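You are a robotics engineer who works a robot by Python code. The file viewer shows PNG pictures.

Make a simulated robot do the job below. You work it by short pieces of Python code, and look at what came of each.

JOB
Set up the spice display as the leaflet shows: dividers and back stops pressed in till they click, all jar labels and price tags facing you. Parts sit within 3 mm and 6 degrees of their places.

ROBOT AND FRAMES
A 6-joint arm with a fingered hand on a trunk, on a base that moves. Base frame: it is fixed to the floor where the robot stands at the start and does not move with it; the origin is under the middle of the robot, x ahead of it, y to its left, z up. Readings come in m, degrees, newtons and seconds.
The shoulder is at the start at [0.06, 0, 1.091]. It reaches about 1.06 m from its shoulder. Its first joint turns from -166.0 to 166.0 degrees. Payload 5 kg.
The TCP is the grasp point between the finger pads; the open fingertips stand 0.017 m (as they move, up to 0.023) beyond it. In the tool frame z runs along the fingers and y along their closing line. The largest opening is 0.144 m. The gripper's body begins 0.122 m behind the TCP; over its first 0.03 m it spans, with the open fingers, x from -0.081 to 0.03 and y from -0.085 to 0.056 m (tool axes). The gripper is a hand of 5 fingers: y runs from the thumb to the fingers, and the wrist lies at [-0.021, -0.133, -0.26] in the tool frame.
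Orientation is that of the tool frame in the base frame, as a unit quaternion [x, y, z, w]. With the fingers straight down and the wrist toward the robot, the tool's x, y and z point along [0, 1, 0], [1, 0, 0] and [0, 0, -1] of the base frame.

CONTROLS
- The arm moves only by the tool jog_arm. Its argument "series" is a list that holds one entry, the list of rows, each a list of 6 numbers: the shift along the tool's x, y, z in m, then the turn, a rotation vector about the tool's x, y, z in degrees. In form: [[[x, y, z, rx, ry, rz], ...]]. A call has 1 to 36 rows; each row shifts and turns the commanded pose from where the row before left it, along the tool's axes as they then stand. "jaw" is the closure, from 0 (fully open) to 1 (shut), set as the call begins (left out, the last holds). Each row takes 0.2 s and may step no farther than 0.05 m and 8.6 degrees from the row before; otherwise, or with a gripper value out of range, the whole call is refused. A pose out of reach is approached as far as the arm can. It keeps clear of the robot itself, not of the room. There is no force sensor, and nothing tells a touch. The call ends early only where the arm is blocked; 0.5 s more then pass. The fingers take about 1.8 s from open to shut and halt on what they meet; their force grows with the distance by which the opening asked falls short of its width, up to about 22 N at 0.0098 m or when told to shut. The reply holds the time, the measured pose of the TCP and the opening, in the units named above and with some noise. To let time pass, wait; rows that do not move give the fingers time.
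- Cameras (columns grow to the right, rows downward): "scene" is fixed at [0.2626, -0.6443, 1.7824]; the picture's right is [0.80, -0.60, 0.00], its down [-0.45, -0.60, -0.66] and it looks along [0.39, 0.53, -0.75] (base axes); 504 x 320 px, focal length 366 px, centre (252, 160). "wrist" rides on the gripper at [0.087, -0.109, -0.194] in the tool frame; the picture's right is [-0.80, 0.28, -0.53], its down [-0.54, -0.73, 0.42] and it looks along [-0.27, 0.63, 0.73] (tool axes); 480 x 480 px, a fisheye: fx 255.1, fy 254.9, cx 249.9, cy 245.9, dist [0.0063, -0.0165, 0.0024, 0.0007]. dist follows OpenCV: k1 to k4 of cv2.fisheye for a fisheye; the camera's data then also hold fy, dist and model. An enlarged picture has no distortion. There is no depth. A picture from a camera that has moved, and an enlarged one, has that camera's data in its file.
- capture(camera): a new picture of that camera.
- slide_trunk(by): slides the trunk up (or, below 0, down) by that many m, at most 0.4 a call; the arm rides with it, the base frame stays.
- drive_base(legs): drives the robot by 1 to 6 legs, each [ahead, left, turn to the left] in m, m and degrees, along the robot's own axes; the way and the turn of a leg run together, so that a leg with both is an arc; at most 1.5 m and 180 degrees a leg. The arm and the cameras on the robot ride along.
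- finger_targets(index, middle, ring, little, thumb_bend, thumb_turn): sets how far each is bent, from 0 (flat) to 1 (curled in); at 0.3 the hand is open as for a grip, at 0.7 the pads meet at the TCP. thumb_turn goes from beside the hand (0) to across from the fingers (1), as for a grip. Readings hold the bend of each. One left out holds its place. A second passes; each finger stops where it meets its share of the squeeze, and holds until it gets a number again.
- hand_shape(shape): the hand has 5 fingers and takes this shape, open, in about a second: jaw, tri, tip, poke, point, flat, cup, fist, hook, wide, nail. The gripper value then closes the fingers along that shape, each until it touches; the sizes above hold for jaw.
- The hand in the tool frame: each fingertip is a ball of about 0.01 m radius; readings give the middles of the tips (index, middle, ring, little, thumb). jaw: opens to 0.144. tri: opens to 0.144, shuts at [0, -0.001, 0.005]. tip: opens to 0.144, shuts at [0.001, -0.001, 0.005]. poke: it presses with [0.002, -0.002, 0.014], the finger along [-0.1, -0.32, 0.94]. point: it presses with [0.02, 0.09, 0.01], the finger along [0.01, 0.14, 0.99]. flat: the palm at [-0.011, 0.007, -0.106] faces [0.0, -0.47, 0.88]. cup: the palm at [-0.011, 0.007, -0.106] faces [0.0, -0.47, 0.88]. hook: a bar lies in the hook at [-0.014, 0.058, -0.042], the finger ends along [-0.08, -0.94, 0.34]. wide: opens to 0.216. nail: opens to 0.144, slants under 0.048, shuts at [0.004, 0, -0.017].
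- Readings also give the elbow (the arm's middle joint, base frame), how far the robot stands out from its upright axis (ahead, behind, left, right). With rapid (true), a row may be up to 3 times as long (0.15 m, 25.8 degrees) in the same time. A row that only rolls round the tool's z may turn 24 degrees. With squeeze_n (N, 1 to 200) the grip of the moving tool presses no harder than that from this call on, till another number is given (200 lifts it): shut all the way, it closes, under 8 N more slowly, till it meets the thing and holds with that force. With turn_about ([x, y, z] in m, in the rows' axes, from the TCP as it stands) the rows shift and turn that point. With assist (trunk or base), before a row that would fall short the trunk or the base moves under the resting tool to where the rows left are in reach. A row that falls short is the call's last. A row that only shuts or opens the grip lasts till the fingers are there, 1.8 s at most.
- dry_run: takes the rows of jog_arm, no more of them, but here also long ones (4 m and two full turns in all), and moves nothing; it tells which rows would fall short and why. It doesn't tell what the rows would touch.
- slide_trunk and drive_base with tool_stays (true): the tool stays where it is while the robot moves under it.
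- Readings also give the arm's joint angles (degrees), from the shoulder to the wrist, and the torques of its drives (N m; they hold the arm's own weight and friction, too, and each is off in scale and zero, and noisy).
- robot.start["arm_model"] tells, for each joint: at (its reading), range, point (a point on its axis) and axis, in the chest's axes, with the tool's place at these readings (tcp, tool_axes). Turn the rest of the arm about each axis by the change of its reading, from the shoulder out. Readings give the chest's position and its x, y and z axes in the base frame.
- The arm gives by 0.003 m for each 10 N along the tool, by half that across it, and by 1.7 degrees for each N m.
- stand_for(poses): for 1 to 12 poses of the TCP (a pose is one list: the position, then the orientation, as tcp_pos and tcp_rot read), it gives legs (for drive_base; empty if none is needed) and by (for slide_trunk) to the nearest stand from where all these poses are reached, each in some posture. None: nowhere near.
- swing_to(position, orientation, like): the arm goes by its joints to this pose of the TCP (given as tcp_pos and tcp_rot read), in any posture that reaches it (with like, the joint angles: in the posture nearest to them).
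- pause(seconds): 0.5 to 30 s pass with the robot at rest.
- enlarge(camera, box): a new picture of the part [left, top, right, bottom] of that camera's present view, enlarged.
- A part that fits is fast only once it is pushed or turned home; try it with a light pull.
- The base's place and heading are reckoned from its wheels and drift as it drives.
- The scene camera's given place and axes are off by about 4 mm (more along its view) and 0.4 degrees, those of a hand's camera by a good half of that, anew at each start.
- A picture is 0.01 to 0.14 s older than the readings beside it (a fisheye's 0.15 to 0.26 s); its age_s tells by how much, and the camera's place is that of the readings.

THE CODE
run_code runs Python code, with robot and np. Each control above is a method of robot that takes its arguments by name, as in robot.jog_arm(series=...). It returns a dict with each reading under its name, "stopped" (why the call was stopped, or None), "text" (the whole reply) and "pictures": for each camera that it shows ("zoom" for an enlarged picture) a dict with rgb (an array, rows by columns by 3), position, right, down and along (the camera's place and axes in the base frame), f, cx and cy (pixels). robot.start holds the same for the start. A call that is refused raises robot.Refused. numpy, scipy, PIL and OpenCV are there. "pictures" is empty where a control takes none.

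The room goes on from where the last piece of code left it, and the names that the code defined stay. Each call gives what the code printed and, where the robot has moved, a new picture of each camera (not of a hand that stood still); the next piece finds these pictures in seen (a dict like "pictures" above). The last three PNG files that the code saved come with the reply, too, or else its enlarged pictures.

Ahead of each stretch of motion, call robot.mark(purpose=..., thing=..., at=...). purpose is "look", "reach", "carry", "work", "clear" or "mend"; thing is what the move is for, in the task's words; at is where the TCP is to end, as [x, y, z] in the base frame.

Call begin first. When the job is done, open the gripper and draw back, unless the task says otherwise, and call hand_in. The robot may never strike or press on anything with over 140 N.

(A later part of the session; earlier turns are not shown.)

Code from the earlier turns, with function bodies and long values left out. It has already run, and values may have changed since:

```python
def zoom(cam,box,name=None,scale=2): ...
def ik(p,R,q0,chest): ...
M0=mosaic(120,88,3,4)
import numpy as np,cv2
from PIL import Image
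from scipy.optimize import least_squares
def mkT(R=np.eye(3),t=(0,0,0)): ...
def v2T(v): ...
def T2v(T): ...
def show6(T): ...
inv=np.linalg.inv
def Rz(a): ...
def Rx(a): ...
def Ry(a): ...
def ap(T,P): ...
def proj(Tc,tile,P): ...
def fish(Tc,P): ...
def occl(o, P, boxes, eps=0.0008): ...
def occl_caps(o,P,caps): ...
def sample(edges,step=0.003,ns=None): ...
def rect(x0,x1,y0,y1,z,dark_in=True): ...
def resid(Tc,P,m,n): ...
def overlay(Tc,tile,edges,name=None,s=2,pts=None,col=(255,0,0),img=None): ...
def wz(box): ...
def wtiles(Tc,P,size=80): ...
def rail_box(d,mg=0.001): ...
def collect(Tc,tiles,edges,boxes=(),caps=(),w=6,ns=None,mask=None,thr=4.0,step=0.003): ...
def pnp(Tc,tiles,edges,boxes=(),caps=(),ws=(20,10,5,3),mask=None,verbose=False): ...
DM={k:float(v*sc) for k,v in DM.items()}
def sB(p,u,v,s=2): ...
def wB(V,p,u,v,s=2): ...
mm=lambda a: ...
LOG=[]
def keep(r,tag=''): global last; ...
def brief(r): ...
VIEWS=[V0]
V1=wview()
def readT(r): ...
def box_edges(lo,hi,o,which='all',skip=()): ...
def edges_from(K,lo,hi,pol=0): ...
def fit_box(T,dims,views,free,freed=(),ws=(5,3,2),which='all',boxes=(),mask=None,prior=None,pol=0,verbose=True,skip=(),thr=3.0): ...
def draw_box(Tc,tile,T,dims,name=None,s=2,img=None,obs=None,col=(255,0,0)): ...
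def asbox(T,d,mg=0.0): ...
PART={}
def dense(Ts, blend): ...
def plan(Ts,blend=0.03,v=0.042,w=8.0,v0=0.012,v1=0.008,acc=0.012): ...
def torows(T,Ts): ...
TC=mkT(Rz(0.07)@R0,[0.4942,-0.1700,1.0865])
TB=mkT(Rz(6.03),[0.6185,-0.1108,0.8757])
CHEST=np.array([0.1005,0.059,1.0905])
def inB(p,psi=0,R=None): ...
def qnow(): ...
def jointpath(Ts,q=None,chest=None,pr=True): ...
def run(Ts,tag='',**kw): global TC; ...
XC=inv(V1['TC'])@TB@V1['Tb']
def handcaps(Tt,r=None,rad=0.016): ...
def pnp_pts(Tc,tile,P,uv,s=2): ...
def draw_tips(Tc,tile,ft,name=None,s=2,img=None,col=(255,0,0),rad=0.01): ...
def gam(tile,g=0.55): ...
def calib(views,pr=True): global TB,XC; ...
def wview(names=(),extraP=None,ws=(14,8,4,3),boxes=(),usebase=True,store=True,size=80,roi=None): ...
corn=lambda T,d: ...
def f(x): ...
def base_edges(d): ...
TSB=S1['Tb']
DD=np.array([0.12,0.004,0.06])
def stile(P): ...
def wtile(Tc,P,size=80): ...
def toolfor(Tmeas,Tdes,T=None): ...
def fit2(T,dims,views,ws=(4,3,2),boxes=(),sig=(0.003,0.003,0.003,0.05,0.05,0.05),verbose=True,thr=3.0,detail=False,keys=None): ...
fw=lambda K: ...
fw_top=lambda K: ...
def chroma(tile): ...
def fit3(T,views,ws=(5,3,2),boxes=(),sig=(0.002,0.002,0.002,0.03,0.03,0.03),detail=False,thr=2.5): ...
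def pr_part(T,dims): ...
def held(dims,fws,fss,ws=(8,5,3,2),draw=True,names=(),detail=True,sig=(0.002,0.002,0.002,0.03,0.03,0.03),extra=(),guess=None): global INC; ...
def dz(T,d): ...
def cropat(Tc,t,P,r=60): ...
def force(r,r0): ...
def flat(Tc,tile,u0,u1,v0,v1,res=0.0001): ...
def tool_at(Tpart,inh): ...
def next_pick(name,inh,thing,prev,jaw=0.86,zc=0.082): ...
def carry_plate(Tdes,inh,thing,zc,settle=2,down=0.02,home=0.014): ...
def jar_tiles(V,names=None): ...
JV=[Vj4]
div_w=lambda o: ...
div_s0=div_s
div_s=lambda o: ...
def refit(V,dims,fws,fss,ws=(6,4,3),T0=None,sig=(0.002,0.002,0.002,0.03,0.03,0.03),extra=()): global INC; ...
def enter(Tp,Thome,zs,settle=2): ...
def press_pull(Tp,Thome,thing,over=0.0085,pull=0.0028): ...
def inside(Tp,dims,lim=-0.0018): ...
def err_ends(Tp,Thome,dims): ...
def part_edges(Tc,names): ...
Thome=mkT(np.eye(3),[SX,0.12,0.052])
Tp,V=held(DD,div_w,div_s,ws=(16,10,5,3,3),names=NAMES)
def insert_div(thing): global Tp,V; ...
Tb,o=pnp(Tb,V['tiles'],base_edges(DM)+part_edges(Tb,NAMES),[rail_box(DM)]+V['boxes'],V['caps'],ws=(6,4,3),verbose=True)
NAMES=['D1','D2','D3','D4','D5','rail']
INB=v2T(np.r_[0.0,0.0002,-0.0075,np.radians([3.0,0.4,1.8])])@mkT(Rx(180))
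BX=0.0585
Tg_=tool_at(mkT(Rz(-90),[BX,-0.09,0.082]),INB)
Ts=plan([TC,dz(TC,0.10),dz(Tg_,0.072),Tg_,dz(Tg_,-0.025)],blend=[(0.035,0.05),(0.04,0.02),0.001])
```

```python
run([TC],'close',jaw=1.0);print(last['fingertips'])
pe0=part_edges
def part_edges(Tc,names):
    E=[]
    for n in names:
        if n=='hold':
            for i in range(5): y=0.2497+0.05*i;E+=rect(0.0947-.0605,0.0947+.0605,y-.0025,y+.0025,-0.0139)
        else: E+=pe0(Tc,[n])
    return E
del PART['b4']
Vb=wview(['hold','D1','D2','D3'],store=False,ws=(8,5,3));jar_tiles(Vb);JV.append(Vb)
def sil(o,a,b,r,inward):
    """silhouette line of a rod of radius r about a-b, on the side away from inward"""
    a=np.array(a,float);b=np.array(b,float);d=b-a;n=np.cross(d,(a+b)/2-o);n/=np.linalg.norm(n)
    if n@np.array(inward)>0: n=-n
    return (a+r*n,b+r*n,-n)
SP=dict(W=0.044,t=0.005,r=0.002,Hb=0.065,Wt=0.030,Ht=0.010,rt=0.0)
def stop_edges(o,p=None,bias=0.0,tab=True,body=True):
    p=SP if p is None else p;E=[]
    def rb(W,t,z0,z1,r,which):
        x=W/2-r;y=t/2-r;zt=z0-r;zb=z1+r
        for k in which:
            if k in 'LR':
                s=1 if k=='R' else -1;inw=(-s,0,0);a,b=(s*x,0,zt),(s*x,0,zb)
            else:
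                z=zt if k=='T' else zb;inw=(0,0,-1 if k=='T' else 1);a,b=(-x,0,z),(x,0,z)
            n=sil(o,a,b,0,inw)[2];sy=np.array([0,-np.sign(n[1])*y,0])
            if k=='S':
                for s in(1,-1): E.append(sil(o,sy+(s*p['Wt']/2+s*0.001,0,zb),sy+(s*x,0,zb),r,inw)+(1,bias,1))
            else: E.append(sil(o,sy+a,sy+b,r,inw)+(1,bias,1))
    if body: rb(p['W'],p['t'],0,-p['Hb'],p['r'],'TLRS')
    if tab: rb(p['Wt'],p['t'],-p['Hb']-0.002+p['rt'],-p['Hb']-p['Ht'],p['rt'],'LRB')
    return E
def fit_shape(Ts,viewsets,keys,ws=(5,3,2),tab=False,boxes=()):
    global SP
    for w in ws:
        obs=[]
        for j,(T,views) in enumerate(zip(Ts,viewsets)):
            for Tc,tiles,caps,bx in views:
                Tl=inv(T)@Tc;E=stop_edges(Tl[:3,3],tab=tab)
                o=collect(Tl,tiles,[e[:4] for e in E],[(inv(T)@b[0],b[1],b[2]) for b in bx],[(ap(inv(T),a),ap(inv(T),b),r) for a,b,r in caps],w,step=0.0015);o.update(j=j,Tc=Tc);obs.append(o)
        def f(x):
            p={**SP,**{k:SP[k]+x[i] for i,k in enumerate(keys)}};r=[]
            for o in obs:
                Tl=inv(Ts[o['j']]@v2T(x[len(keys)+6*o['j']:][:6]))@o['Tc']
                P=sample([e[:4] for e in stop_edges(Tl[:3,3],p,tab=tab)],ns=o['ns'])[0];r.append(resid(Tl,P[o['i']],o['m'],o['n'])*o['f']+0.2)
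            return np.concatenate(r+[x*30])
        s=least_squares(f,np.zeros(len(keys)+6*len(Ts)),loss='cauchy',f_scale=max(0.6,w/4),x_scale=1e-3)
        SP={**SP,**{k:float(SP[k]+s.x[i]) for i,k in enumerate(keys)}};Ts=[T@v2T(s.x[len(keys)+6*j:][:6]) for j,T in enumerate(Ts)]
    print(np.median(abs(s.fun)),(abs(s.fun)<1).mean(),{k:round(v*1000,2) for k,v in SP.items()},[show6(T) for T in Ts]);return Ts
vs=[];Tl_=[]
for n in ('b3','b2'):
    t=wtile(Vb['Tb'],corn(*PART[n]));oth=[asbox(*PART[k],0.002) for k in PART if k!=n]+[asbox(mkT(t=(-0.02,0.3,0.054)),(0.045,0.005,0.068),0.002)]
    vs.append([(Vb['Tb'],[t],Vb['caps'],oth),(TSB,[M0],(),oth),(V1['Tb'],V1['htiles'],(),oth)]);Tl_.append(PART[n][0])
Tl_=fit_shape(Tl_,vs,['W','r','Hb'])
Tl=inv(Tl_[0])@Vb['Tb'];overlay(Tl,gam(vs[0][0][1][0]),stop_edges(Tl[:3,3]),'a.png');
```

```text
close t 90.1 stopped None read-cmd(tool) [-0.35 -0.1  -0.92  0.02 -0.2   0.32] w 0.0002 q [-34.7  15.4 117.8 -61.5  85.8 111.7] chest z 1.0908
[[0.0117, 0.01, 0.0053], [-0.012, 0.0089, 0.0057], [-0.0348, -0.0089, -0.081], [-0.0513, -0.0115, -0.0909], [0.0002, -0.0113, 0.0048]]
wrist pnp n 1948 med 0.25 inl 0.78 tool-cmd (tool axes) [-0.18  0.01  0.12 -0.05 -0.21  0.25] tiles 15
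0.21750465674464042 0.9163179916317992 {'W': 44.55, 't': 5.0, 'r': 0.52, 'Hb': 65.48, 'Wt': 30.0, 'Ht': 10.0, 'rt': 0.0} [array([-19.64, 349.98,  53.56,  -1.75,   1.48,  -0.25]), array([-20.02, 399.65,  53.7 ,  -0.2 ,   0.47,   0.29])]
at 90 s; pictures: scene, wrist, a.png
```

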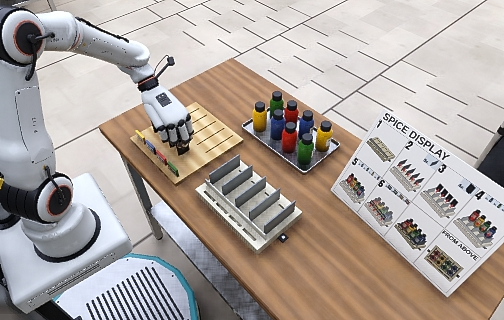

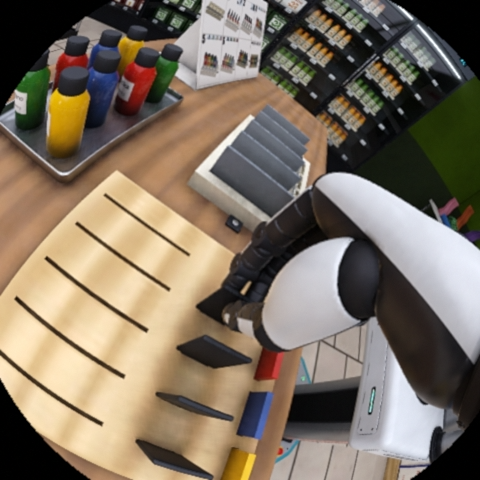

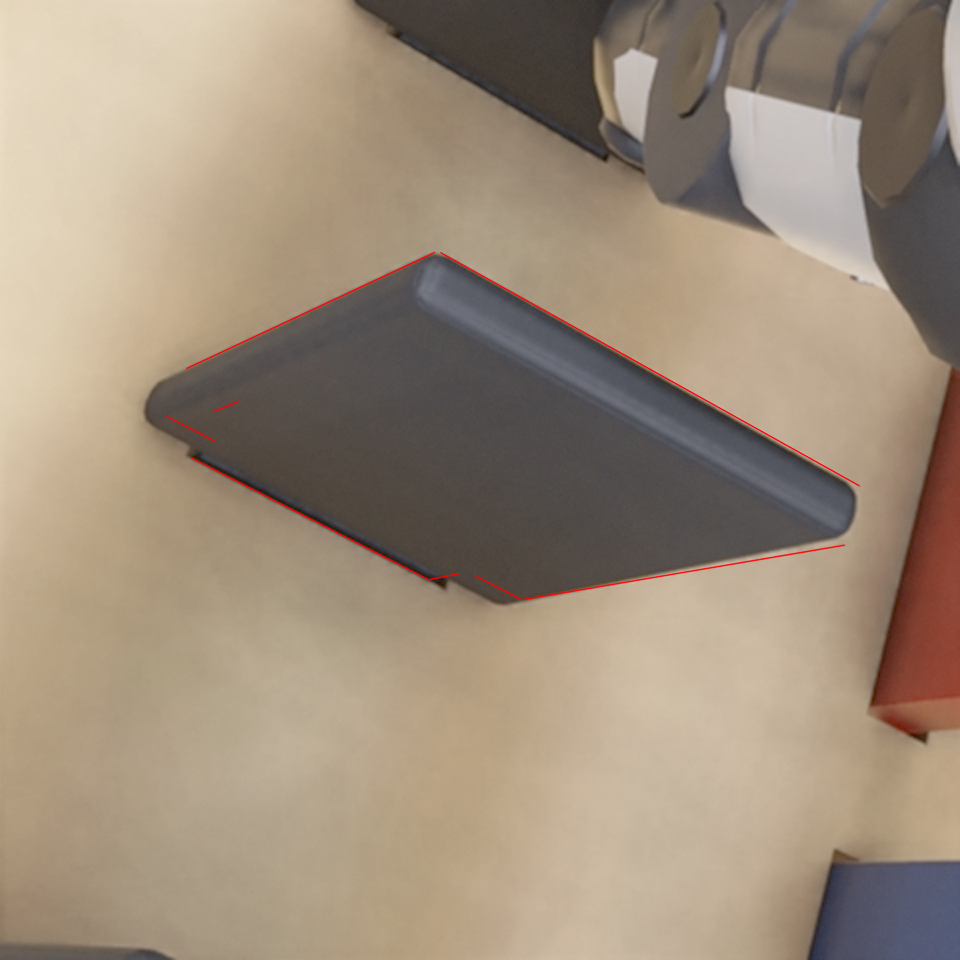

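```python
SP=dict(W=0.045,t=0.005,r=0.002,Hb=0.068,Wt=0.030,Ht=0.008,rt=0.0)
def carry_stop(Thome,inh,thing,hov=0.014,zc=0.145):
    Tg_=tool_at(mkT(t=(0,0,hov))@Thome,inh);cur=(inv(TB)@TC)[:3,3];g=(inv(TB)@Tg_)[:3,3]
    Ts=plan([TC,dz(TC,zc-cur[2]),dz(Tg_,zc-g[2]),Tg_],blend=[(0.05,0.05),(0.02,0.012)],v0=0.008,v1=0.005)
    jointpath(Ts);dr=robot.dry_run(series=[torows(TC,Ts)])['text'].split('\n')[0];assert dr.startswith('every'),dr
    print('tab path',[mm(ap(inv(TB)@T@inh,(0,0,-0.076))).round(0).tolist() for T in Ts])
    robot.mark(purpose='carry',thing=thing,at=list(dz(Tg_,-hov)[:3,3]))
    run(Ts+[Tg_]*2,'carry');return Ts
Thome=mkT(Rz(-90),[BX,-0.09,0.068])
carry_stop(Thome,INB,'first back stop')
INC=inv(XC)@INB;rfree=last
Tp=inv(TB)@TC@INB;DB=np.array([0.045,0.005,0.076])
V=wview(NAMES,boxes=[asbox(Tp,DB,0.003)],ws=(10,5,3))
V['Wx']=[wtile(V['Tb'],corn(Tp,DB))];V['Sx']=stile(corn(Tp,DB))
def draw_stop(V,T,obs=None,name='a.png'):
    Tw=inv(T)@V['Tb'];Ts_=inv(T)@TSB
    a=overlay(Tw,gam(V['Wx'][0],0.6),stop_edges(Tw[:3,3]),pts=None if obs is None else obs[0]['m'])
    b=overlay(Ts_,gam(V['Sx'],0.6),stop_edges(Ts_[:3,3]),s=3,pts=None if obs is None else obs[1]['m'])
    Image.fromarray(np.hstack([a,b[:,400:1112]])).save(name)
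draw_stop(V,V['Tb']@INC)
```

```text
rows 20 end [ 18.  53.  53. -73. 143.  97.] max step [ 5.  5.  9.  7. 10.  8.] min|j5| 86.0 elbow 48.0 118.0 err 0.0
tab path [[-20.0, 300.0, -13.0], [-20.0, 300.0, 4.0], [-20.0, 300.0, 30.0], [-18.0, 291.0, 61.0], [-12.0, 259.0, 76.0], [-5.0, 226.0, 76.0], [2.0, 192.0, 76.0], [9.0, 159.0, 76.0], [15.0, 125.0, 76.0], [22.0, 92.0, 76.0], [29.0, 58.0, 76.0], [36.0, 24.0, 76.0], [42.0, -9.0, 76.0], [49.0, -42.0, 76.0], [54.0, -70.0, 76.0], [58.0, -90.0, 65.0], [58.0, -90.0, 42.0], [58.0, -90.0, 24.0], [58.0, -90.0, 12.0], [58.0, -90.0, 6.0]]
carry t 95.4 stopped None read-cmd(tool) [ 0.63  1.76 -0.88 -0.04 -0.05  0.03] w 0.0001 q [ 18.3  52.4  54.  -72.6 141.9  98. ] chest z 1.0895
wrist pnp n 456 med 0.21 inl 0.84 tool-cmd (tool axes) [ 2.02 -0.32 -1.9   0.41 -0.34 -0.06] tiles 5
at 95 s; pictures: scene, wrist, a.png
```

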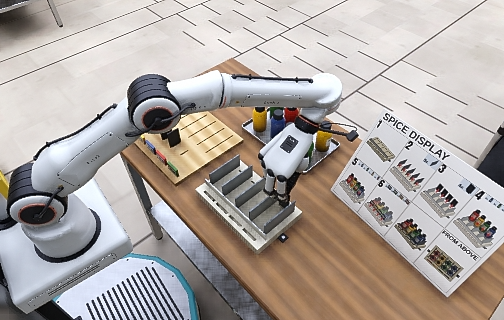

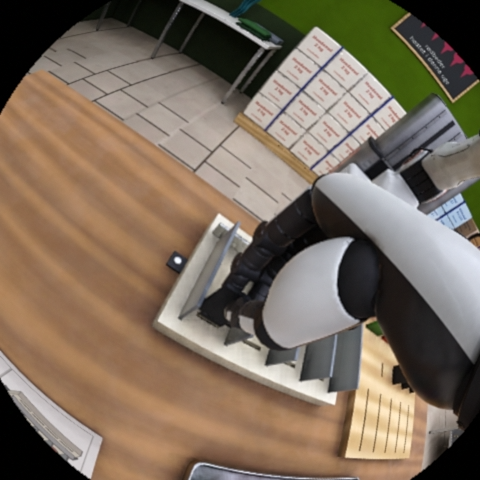

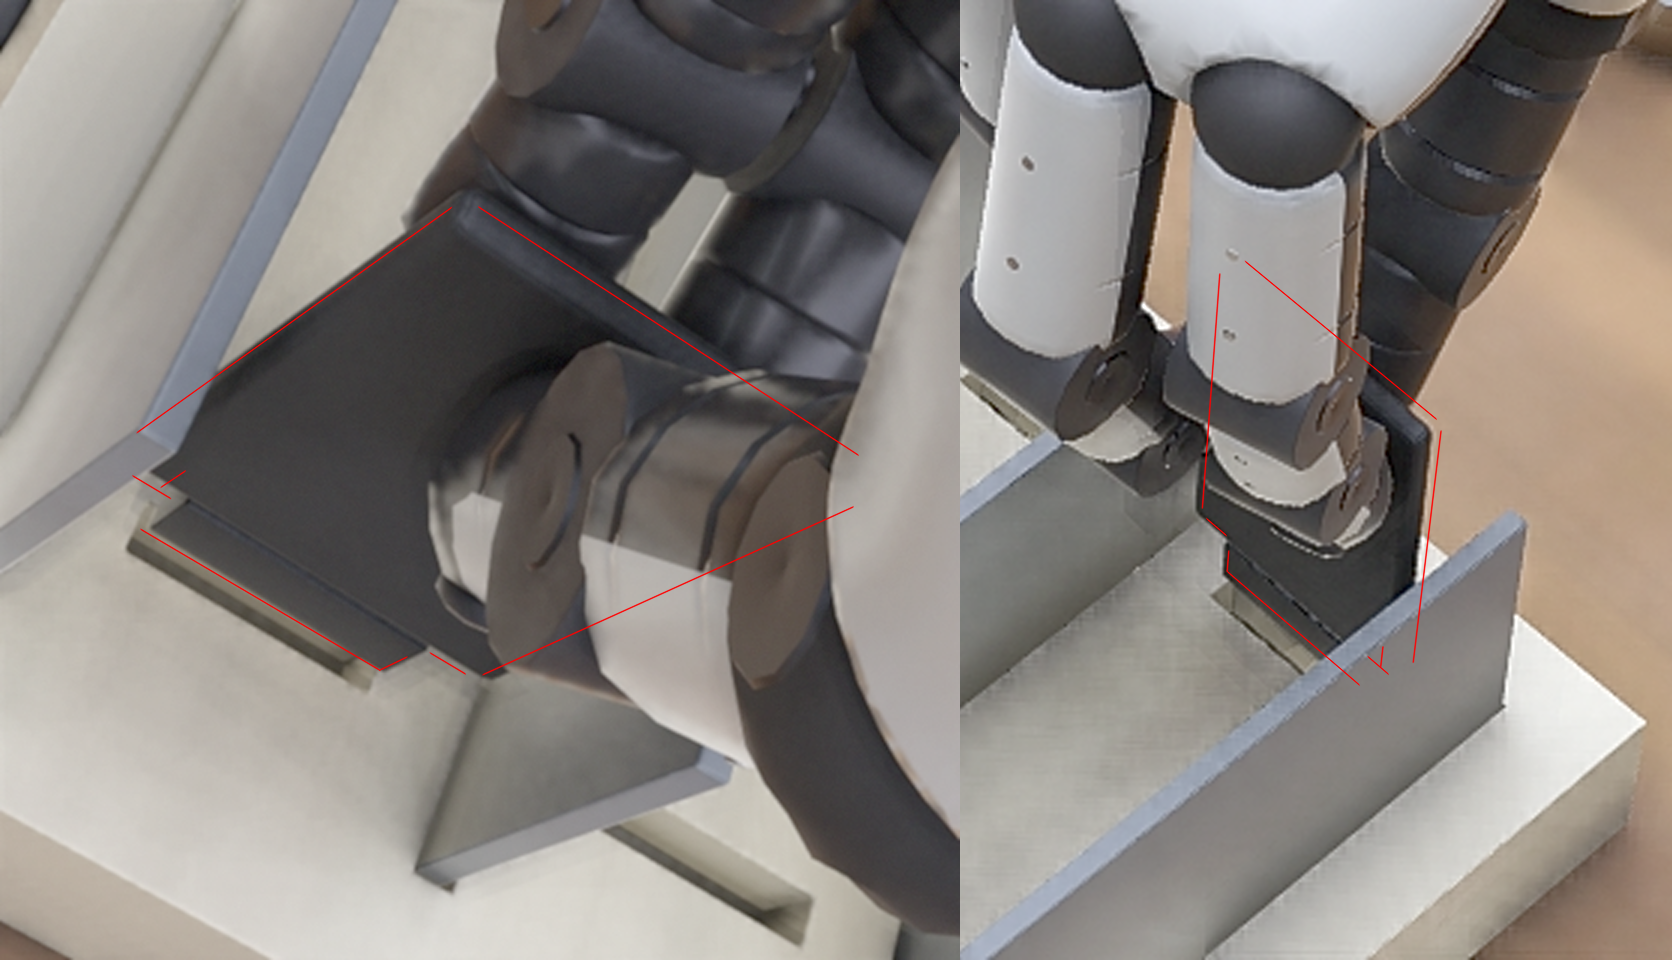

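```python
big=wz([140,200,370,430])
overlay(V['Tb'],gam(big,0.7),[],'a.png',pts=V['o']['m'][abs(V['o']['res'])<1])
im=overlay(V['Tb'],gam(big,0.7),base_edges(DM)+part_edges(V['Tb'],NAMES),'b.png')
```

```text
at 95 s; pictures: a.png, b.png
```

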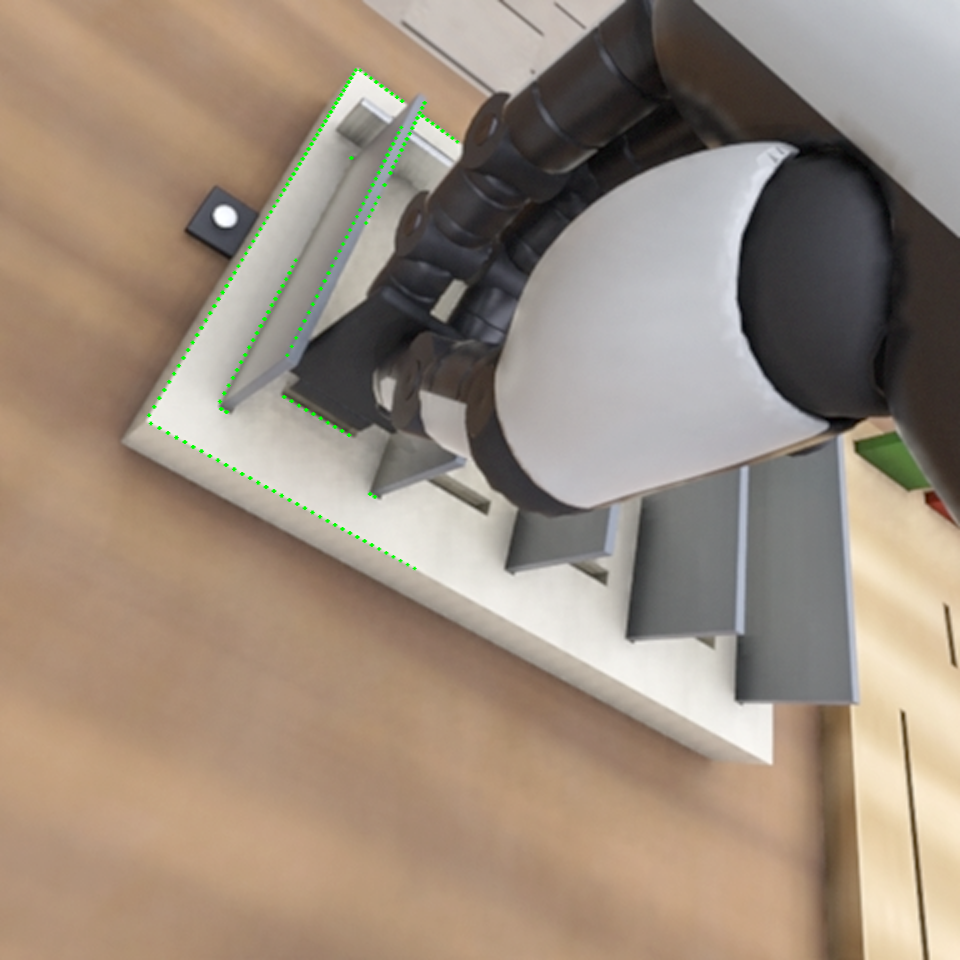

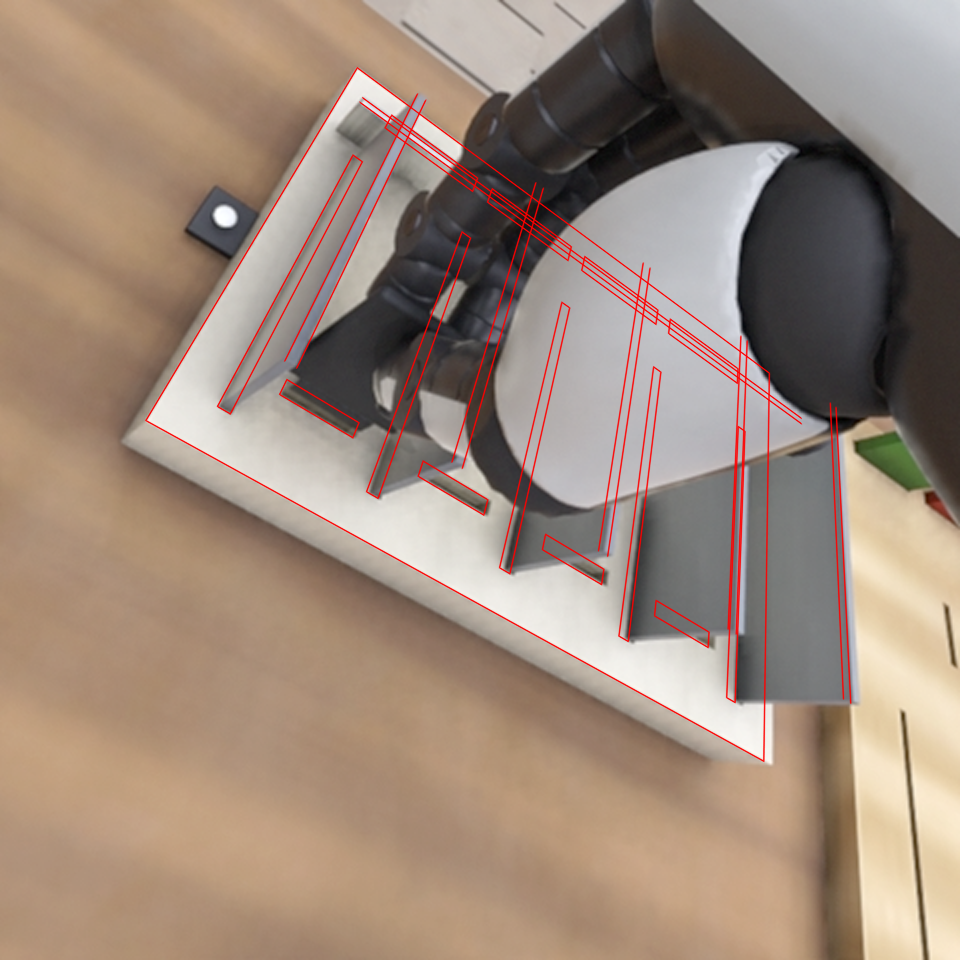

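```python
HP=np.array([(228,275),(240,250),(262,220),(300,198),(313,186),(318,177),(332,172),(360,174),(400,194),(440,215),(480,240),(480,425),(455,410),(420,395),(385,345),(372,320),(350,328),(310,343),(285,352),(268,350),(254,338),(236,328),(222,315),(225,303),(240,297),(228,288)],np.int32)
HM=np.zeros((480,480),np.uint8);cv2.fillPoly(HM,[HP],1);HM=cv2.dilate(HM,np.ones((7,7),np.uint8))
def notHand(Tc,HMx=None):
    def m(P):
        uv=np.clip(np.nan_to_num(fish(Tc,P)),0,479).astype(int);return (HM if HMx is None else HMx)[uv[:,1],uv[:,0]]==0
    return m
def static_edges(Tc,hold=False):
    d=DM;E=rect(-.09,.09,-.14,.14,0,False)
    for i in range(4):
        y=(1.5-i)*.06
        if 'S%d'%(i+1) not in PART: E+=rect(d['bx']-d['bt']/2,d['bx']+d['bt']/2,y-d['bw']/2,y+d['bw']/2,0)
        if 'T%d'%(i+1) not in PART: E+=rect(d['tx']-d['tt']/2,d['tx']+d['tt']/2,y-d['tw']/2,y+d['tw']/2,0)
    E+=pe0(Tc,['rail'])
    for n in ('D1','D2','D3','D4','D5'):
        T,dd=PART[n];lo,hi=(-.06,-.002,-.051),(.06,.002,0);o=(inv(T)@Tc)[:3,3]
        for k in box_edges(lo,hi,o):
            if k[0]==0 and k[2]==1 or k[0]==2 and k[3]==1:
                a,b,nn,p=edges_from([k],lo,hi)[0]
                if k[0]==0 and k[3]==2: nn,p=np.array([0,0,-1.]),1
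                E.append((ap(T,a),ap(T,b),nn,p))
    if hold: E+=part_edges(Tc,['hold'])
    return E
def wview(names=(),ws=(10,6,4,3),boxes=(),store=True,hold=False,off=(0,0,0),HMx=None,caps=(),V=None,cyl=()):
    Tb=inv(TB)@TC@mkT(t=off)@XC;T0=Tb.copy()
    bx=[rail_box(DM,0.0003)]+[asbox(*PART[n],0.0 if n[0]=='D' else 0.001) for n in PART]+list(boxes)
    E=static_edges(Tb,hold)
    if V is None:
        P=sample(E)[0];P=P[notHand(Tb,HMx)(P)&~occl(Tb[:3,3],P,bx)]
        if len(caps): P=P[~occl_caps(Tb[:3,3],P,caps)]
        V=dict(TC=TC.copy(),read=LOG[-1][1],tiles=wtiles(Tb,P),boxes=bx[1:],caps=())
    Tt0=T0@inv(XC)
    for w in ws:
        o=collect(Tb,V['tiles'],E,bx,caps,w,mask=notHand(Tb,HMx));P=o['P'][o['i']];sc=max(0.4,w/6)
        def f(v,pr=True):
            q=resid(v2T(v)@Tb,P,o['m'],o['n'])*o['f']
            if not pr: return q
            return np.r_[np.sign(q)*np.sqrt(np.log1p((q/sc)**2))*sc,T2v(inv(Tt0)@v2T(v)@Tb@inv(XC))/np.array([.0008]*3+[.003]*3)*(sc/0.5)]
        s=least_squares(f,np.zeros(6),x_scale=1e-3);o['res']=f(s.x,False);Tb=v2T(s.x)@Tb
    V['Tb']=Tb;V['Tt']=Tb@inv(XC);V['o']=o
    print('wrist pnp n',len(o['res']),'med',np.median(abs(o['res'])).round(2),'inl',(abs(o['res'])<1).mean().round(2),'tool-cmd',show6(inv(TC)@TB@V['Tt']),'tiles',len(V['tiles']))
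    if store: VIEWS.append(V)
    return V
VIEWS.pop();Vold=V
V=wview(boxes=[asbox(Tp,DB,0.003)]);V['Wx']=Vold['Wx'];V['Sx']=Vold['Sx']
overlay(V['Tb'],gam(big,0.7),[],'b.png',pts=V['o']['m'][abs(V['o']['res'])<1]);
draw_stop(V,V['Tb']@INC)
```

```text
wrist pnp n 835 med 0.28 inl 0.81 tool-cmd [ 1.23 -0.33  0.46 -0.16  0.08 -0.1 ] tiles 7
at 95 s; pictures: b.png, a.png
```

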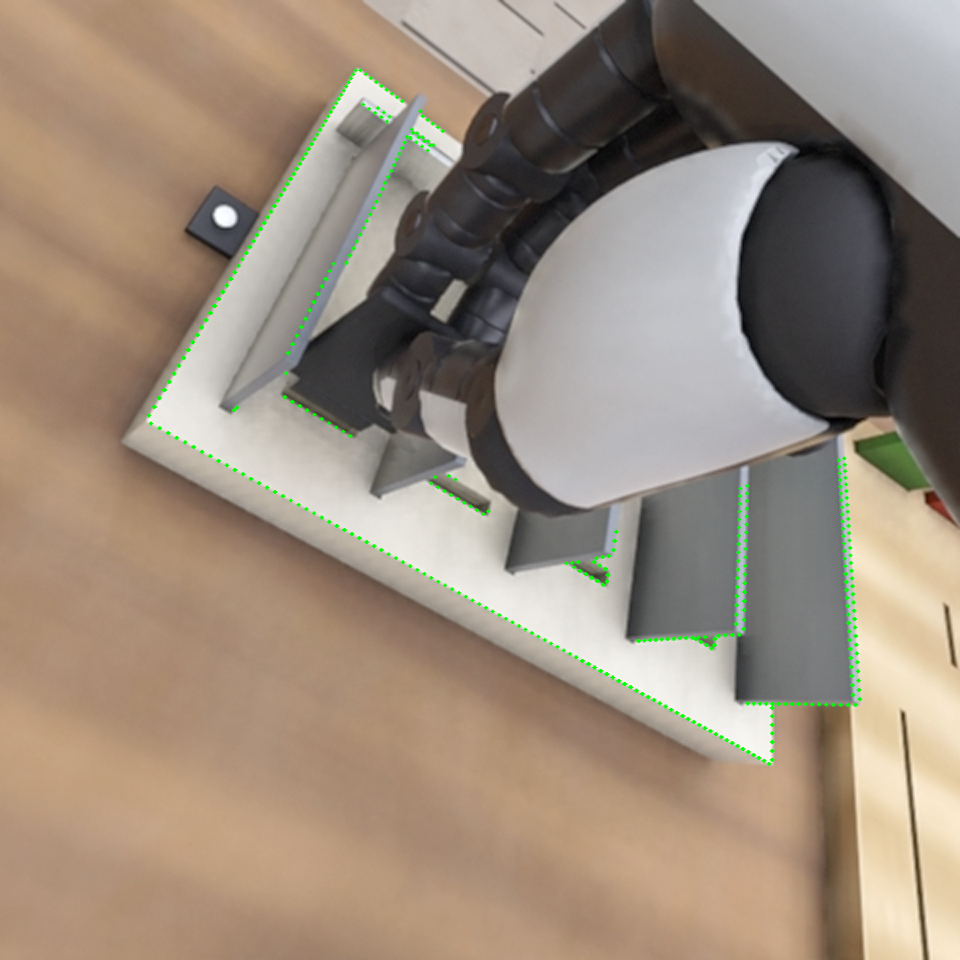

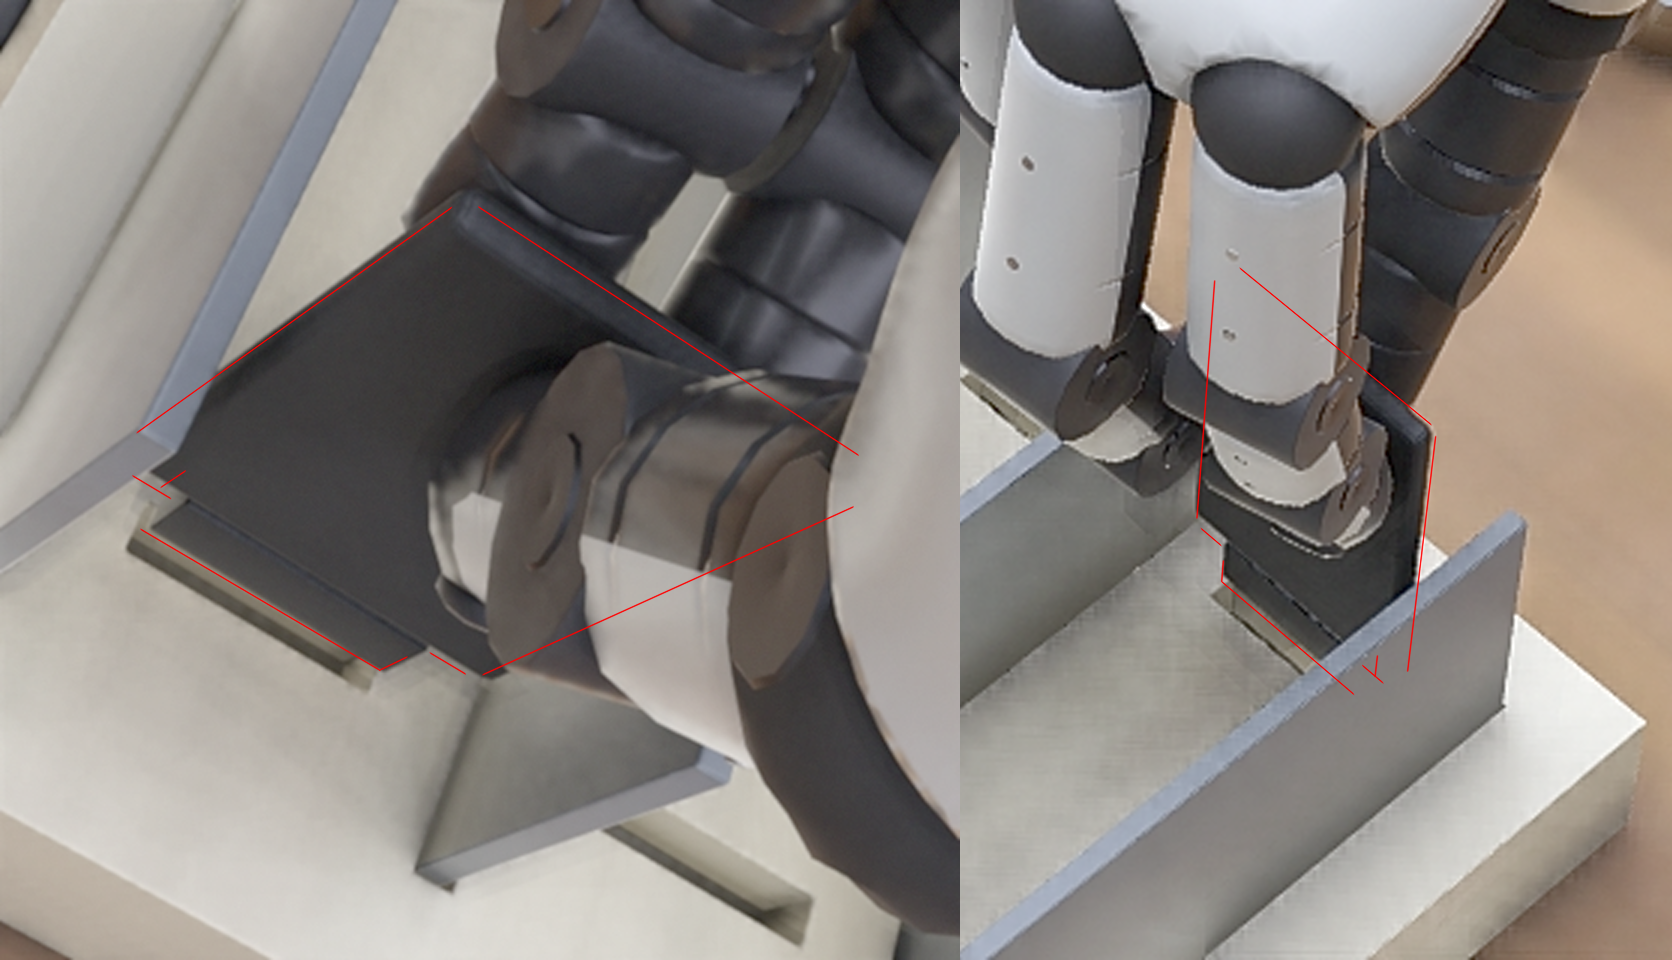

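```python
o=V['o'];E=static_edges(V['Tb']);ee=o['eid'][o['i']]
print([(mm((np.array(E[e][0])+E[e][1])/2).round(0).tolist(),int((ee==e).sum()),float(np.median(o['res'][ee==e]).round(1))) for e in np.unique(ee)])
T0_=V['Tb']@INC
def f(x):
    T=T0_@v2T(x[:6]);H=0.076+x[6];r=[]
    for Tc,t,P,uv,s in [(V['Tb'],V['Wx'][0],(0.015,0.0025,-H),(150,526),2),(V['Tb'],V['Wx'][0],(-0.015,0.0025,-H),(381,669),2),(TSB,V['Sx'],(-0.015,-0.0025,-H),(664,573),3),
        (V['Tb'],V['Wx'][0],(0.0205,0,-0.002),(467,211),2),(TSB,V['Sx'],(0.0205,0,-0.002),(858,433),3)]:
        r+=list((proj(Tc,t,ap(T,P))*s-uv)/s)
    return np.r_[r,x[:3]*300,x[3:6]*20]
s=least_squares(f,np.zeros(7),x_scale=1e-3);print(s.fun.round(1),show6(T0_@v2T(s.x[:6])),0.076+s.x[6])
T1=T0_@v2T(s.x[:6]);SP['Hb']=0.068+s.x[6]
print('tab ends',mm(ap(T1,[(-.015,0,-0.076-s.x[6]),(.015,0,-0.076-s.x[6])])))
draw_stop(V,T1)
```

```text
[([0.0, -140.0, 0.0], 119, -0.0), ([0.0, 140.0, 0.0], 14, 0.4), ([-90.0, 0.0, 0.0], 14, -0.0), ([90.0, 0.0, 0.0], 164, -0.1), ([58.0, 105.0, 0.0], 4, -0.6), ([61.0, 90.0, 0.0], 8, 0.4), ([58.0, 45.0, 0.0], 6, -0.5), ([56.0, 30.0, 0.0], 7, -0.3), ([61.0, 30.0, 0.0], 16, 0.3), ([58.0, -15.0, 0.0], 1, -0.3), ([56.0, -30.0, 0.0], 2, -0.3), ([61.0, -30.0, 0.0], 9, 0.3), ([61.0, -90.0, 0.0], 15, 0.3), ([-78.0, -90.0, 0.0], 5, 0.5), ([-54.0, 0.0, 24.0], 9, -0.8), ([-50.0, 0.0, 24.0], 9, -0.3), ([15.0, 118.0, 52.0], 46, 0.5), ([15.0, 122.0, 52.0], 48, -0.0), ([75.0, 122.0, 26.0], 34, -0.4), ([15.0, 58.0, 52.0], 24, 0.7), ([15.0, 62.0, 52.0], 25, -0.0), ([75.0, 62.0, 26.0], 33, -0.7), ([15.0, -2.0, 52.0], 6, 1.2), ([15.0, 2.0, 52.0], 6, -0.2), ([75.0, 2.0, 26.0], 23, -1.1), ([75.0, -58.0, 26.0], 21, -2.0), ([15.0, -122.0, 52.0], 62, 1.2), ([15.0, -118.0, 52.0], 59, -1.0), ([-45.0, -122.0, 26.0], 17, -2.0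), ([75.0, -118.0, 26.0], 29, -2.7)]
[-1.8 -0.9  1.8  0.9 -0.1  0.6  0.7  0.3  1.   1.3  0.3 -0.1  0.5  0.1  0.2 -0.5] [ 58.42 -92.06  83.34   0.67   0.27 -91.23] 0.07653776225649427
tab ends [[  59.1  -76.3    7. ]
 [  58.4 -106.3    6.6]]
at 95 s; pictures: a.png
```

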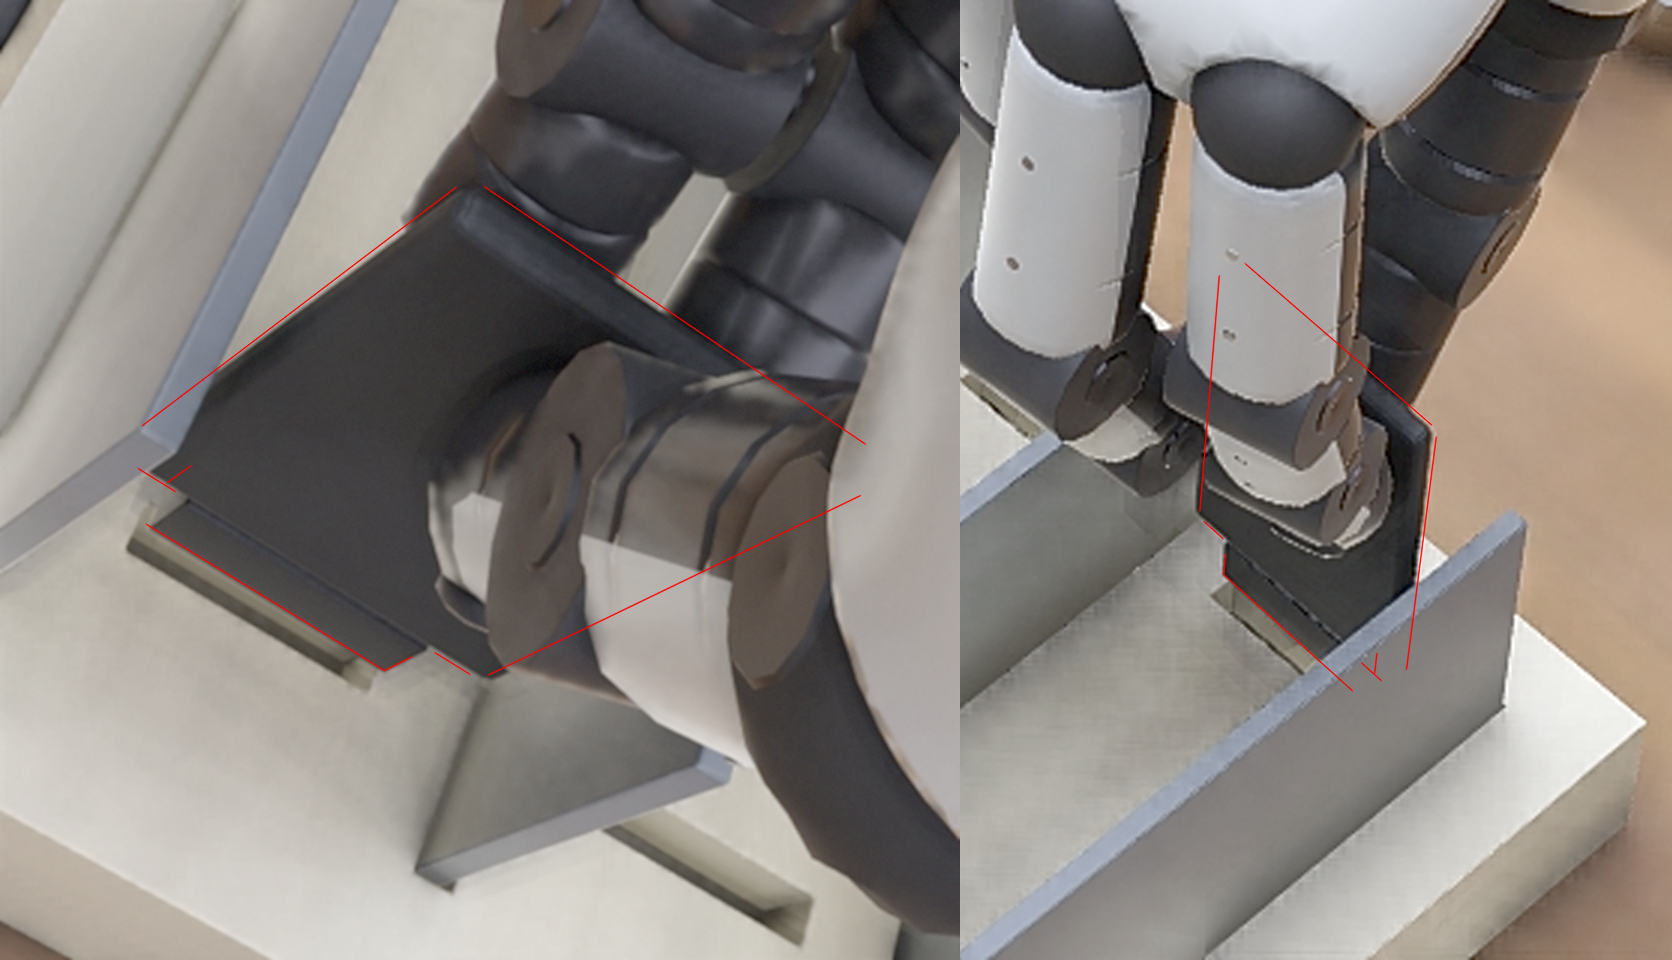

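```python
def static_edges(Tc,hold=False):
    d=DM;E=rect(-.09,.09,-.14,.14,0,False)
    for i in range(4):
        y=(1.5-i)*.06
        if 'S%d'%(i+1) not in PART: E+=rect(d['bx']-d['bt']/2,d['bx']+d['bt']/2,y-d['bw']/2,y+d['bw']/2,0)
        if 'T%d'%(i+1) not in PART: E+=rect(d['tx']-d['tt']/2,d['tx']+d['tt']/2,y-d['tw']/2,y+d['tw']/2,0)
    E+=pe0(Tc,['rail']);r=0.0006
    for n in ('D1','D2','D3','D4','D5'):
        T,dd=PART[n];lo,hi=(-.06+r,-.002+r,-.051),(.06-r,.002-r,-r);o=(inv(T)@Tc)[:3,3]
        for k in box_edges(lo,hi,o):
            if k[3]==1 and (k[0]==0 and k[2]==1 or k[0]==2):
                a,b,nn,p=edges_from([k],lo,hi)[0];a,b,nn=sil(o,a,b,r,nn)
                E.append((ap(T,a),ap(T,b),nn,0))
    if hold: E+=part_edges(Tc,['hold'])
    return E
V=wview(boxes=[asbox(Tp,DB,0.003)],V=V,store=False)
o=V['o'];E=static_edges(V['Tb']);ee=o['eid'][o['i']]
print([(mm((np.array(E[e][0])+E[e][1])/2).round(0).tolist(),int((ee==e).sum()),float(np.median(o['res'][ee==e]).round(1))) for e in np.unique(ee) if (ee==e).sum()>12])
def tipcaps(Tt,r=0.0115):
    ft=np.array(last['fingertips']);C=[]
    for k in (0,1): C+=[(ft[k],ft[k]+[0,0.016,-0.022],r),(ft[k]+[0,0.016,-0.022],ft[k]+[0,0.035,-0.045],r+0.002),(ft[k]+[0,0.035,-0.045],ft[k]+[0,0.03,-0.10],r+0.003)]
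    C+=[(ft[4],ft[4]+[0,-0.016,-0.022],r+0.001),(ft[4]+[0,-0.016,-0.022],np.array([0,-0.045,-0.06]),r+0.004),(np.array([0,-0.045,-0.06]),np.array([-0.005,-0.055,-0.11]),0.022)]
    return [(ap(Tt,a),ap(Tt,b),q) for a,b,q in C]
def statboxes(mg=0.0005,skip=()): return [rail_box(DM)]+[asbox(*PART[n],mg) for n in PART if n not in skip]+[(np.eye(4),(-.09,-.14,-.03),(.09,.14,0.0003))]
SP=dict(W=0.044,t=0.005,r=0.002,Hb=0.068,Wt=0.030,Ht=0.008,rt=0.0006)
caps=tipcaps(V['Tt'])
T1=fit_shape([T1],[[(V['Tb'],V['Wx'],caps,statboxes()),(TSB,[V['Sx']],caps,statboxes())]],['W','Hb','Ht','rt'],ws=(7,5,3,2),tab=True)[0]
H=SP['Hb']+SP['Ht'];print('tab ends',mm(ap(T1,[(-.015,0,-H),(.015,0,-H)])))
T2_,obs=fit3(T1,[(V['Tb'],V['Wx'],caps,lambda o:stop_edges(o,bias=0.2)),(TSB,[V['Sx']],caps,lambda o:stop_edges(o,bias=0.35))],ws=(4,3),boxes=statboxes(),detail=True)
print(show6(T2_),'tab ends',mm(ap(T2_,[(-.015,0,-H),(.015,0,-H)])))
draw_stop(V,T2_,obs)
```

```text
wrist pnp n 675 med 0.18 inl 0.89 tool-cmd [ 1.12 -0.31  0.51 -0.15  0.14 -0.13] tiles 7
[([0.0, -140.0, 0.0], 119, -0.0), ([0.0, 140.0, 0.0], 14, 1.1), ([-90.0, 0.0, 0.0], 14, -0.0), ([90.0, 0.0, 0.0], 164, -0.0), ([61.0, 30.0, 0.0], 16, 0.3), ([61.0, -90.0, 0.0], 15, 0.3), ([15.0, 122.0, 52.0], 48, 0.1), ([75.0, 122.0, 26.0], 32, -0.1), ([15.0, 62.0, 52.0], 25, 0.4), ([75.0, 62.0, 26.0], 33, -0.3), ([75.0, 2.0, 26.0], 21, -0.2), ([75.0, -58.0, 26.0], 21, -0.9), ([15.0, -118.0, 52.0], 58, 0.1), ([-44.0, -122.0, 26.0], 16, -1.4), ([75.0, -118.0, 26.0], 13, -1.8)]
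0.05062362341417603 0.9464285714285714 {'W': 43.52, 't': 5.0, 'r': 2.0, 'Hb': 68.58, 'Wt': 30.0, 'Ht': 7.67, 'rt': -1.81} [array([ 58.08, -92.13,  84.  ,   0.52,  -0.32, -90.86])]
tab ends [[  59.   -77.     7.8]
 [  58.6 -107.     7.7]]
   edges [(0, 0, 7, 0.5, 0.4), (0, 2, 27, -0.0, 0.9), (0, 3, 1, 0.1, 1.0), (0, 4, 1, 0.1, 1.0), (0, 5, 4, 0.1, 1.0), (0, 7, 22, 0.0, 1.0), (1, 0, 5, 0.3, 0.2), (1, 2, 26, 0.1, 1.0), (1, 4, 2, -0.1, 1.0), (1, 5, 4, 0.2, 1.0), (1, 7, 15, 0.1, 1.0)]
[ 58.17 -92.15  83.97   0.45  -0.26 -90.85] tab ends [[  59.   -77.     7.8]
 [  58.5 -107.     7.7]]
at 95 s; pictures: a.png
```

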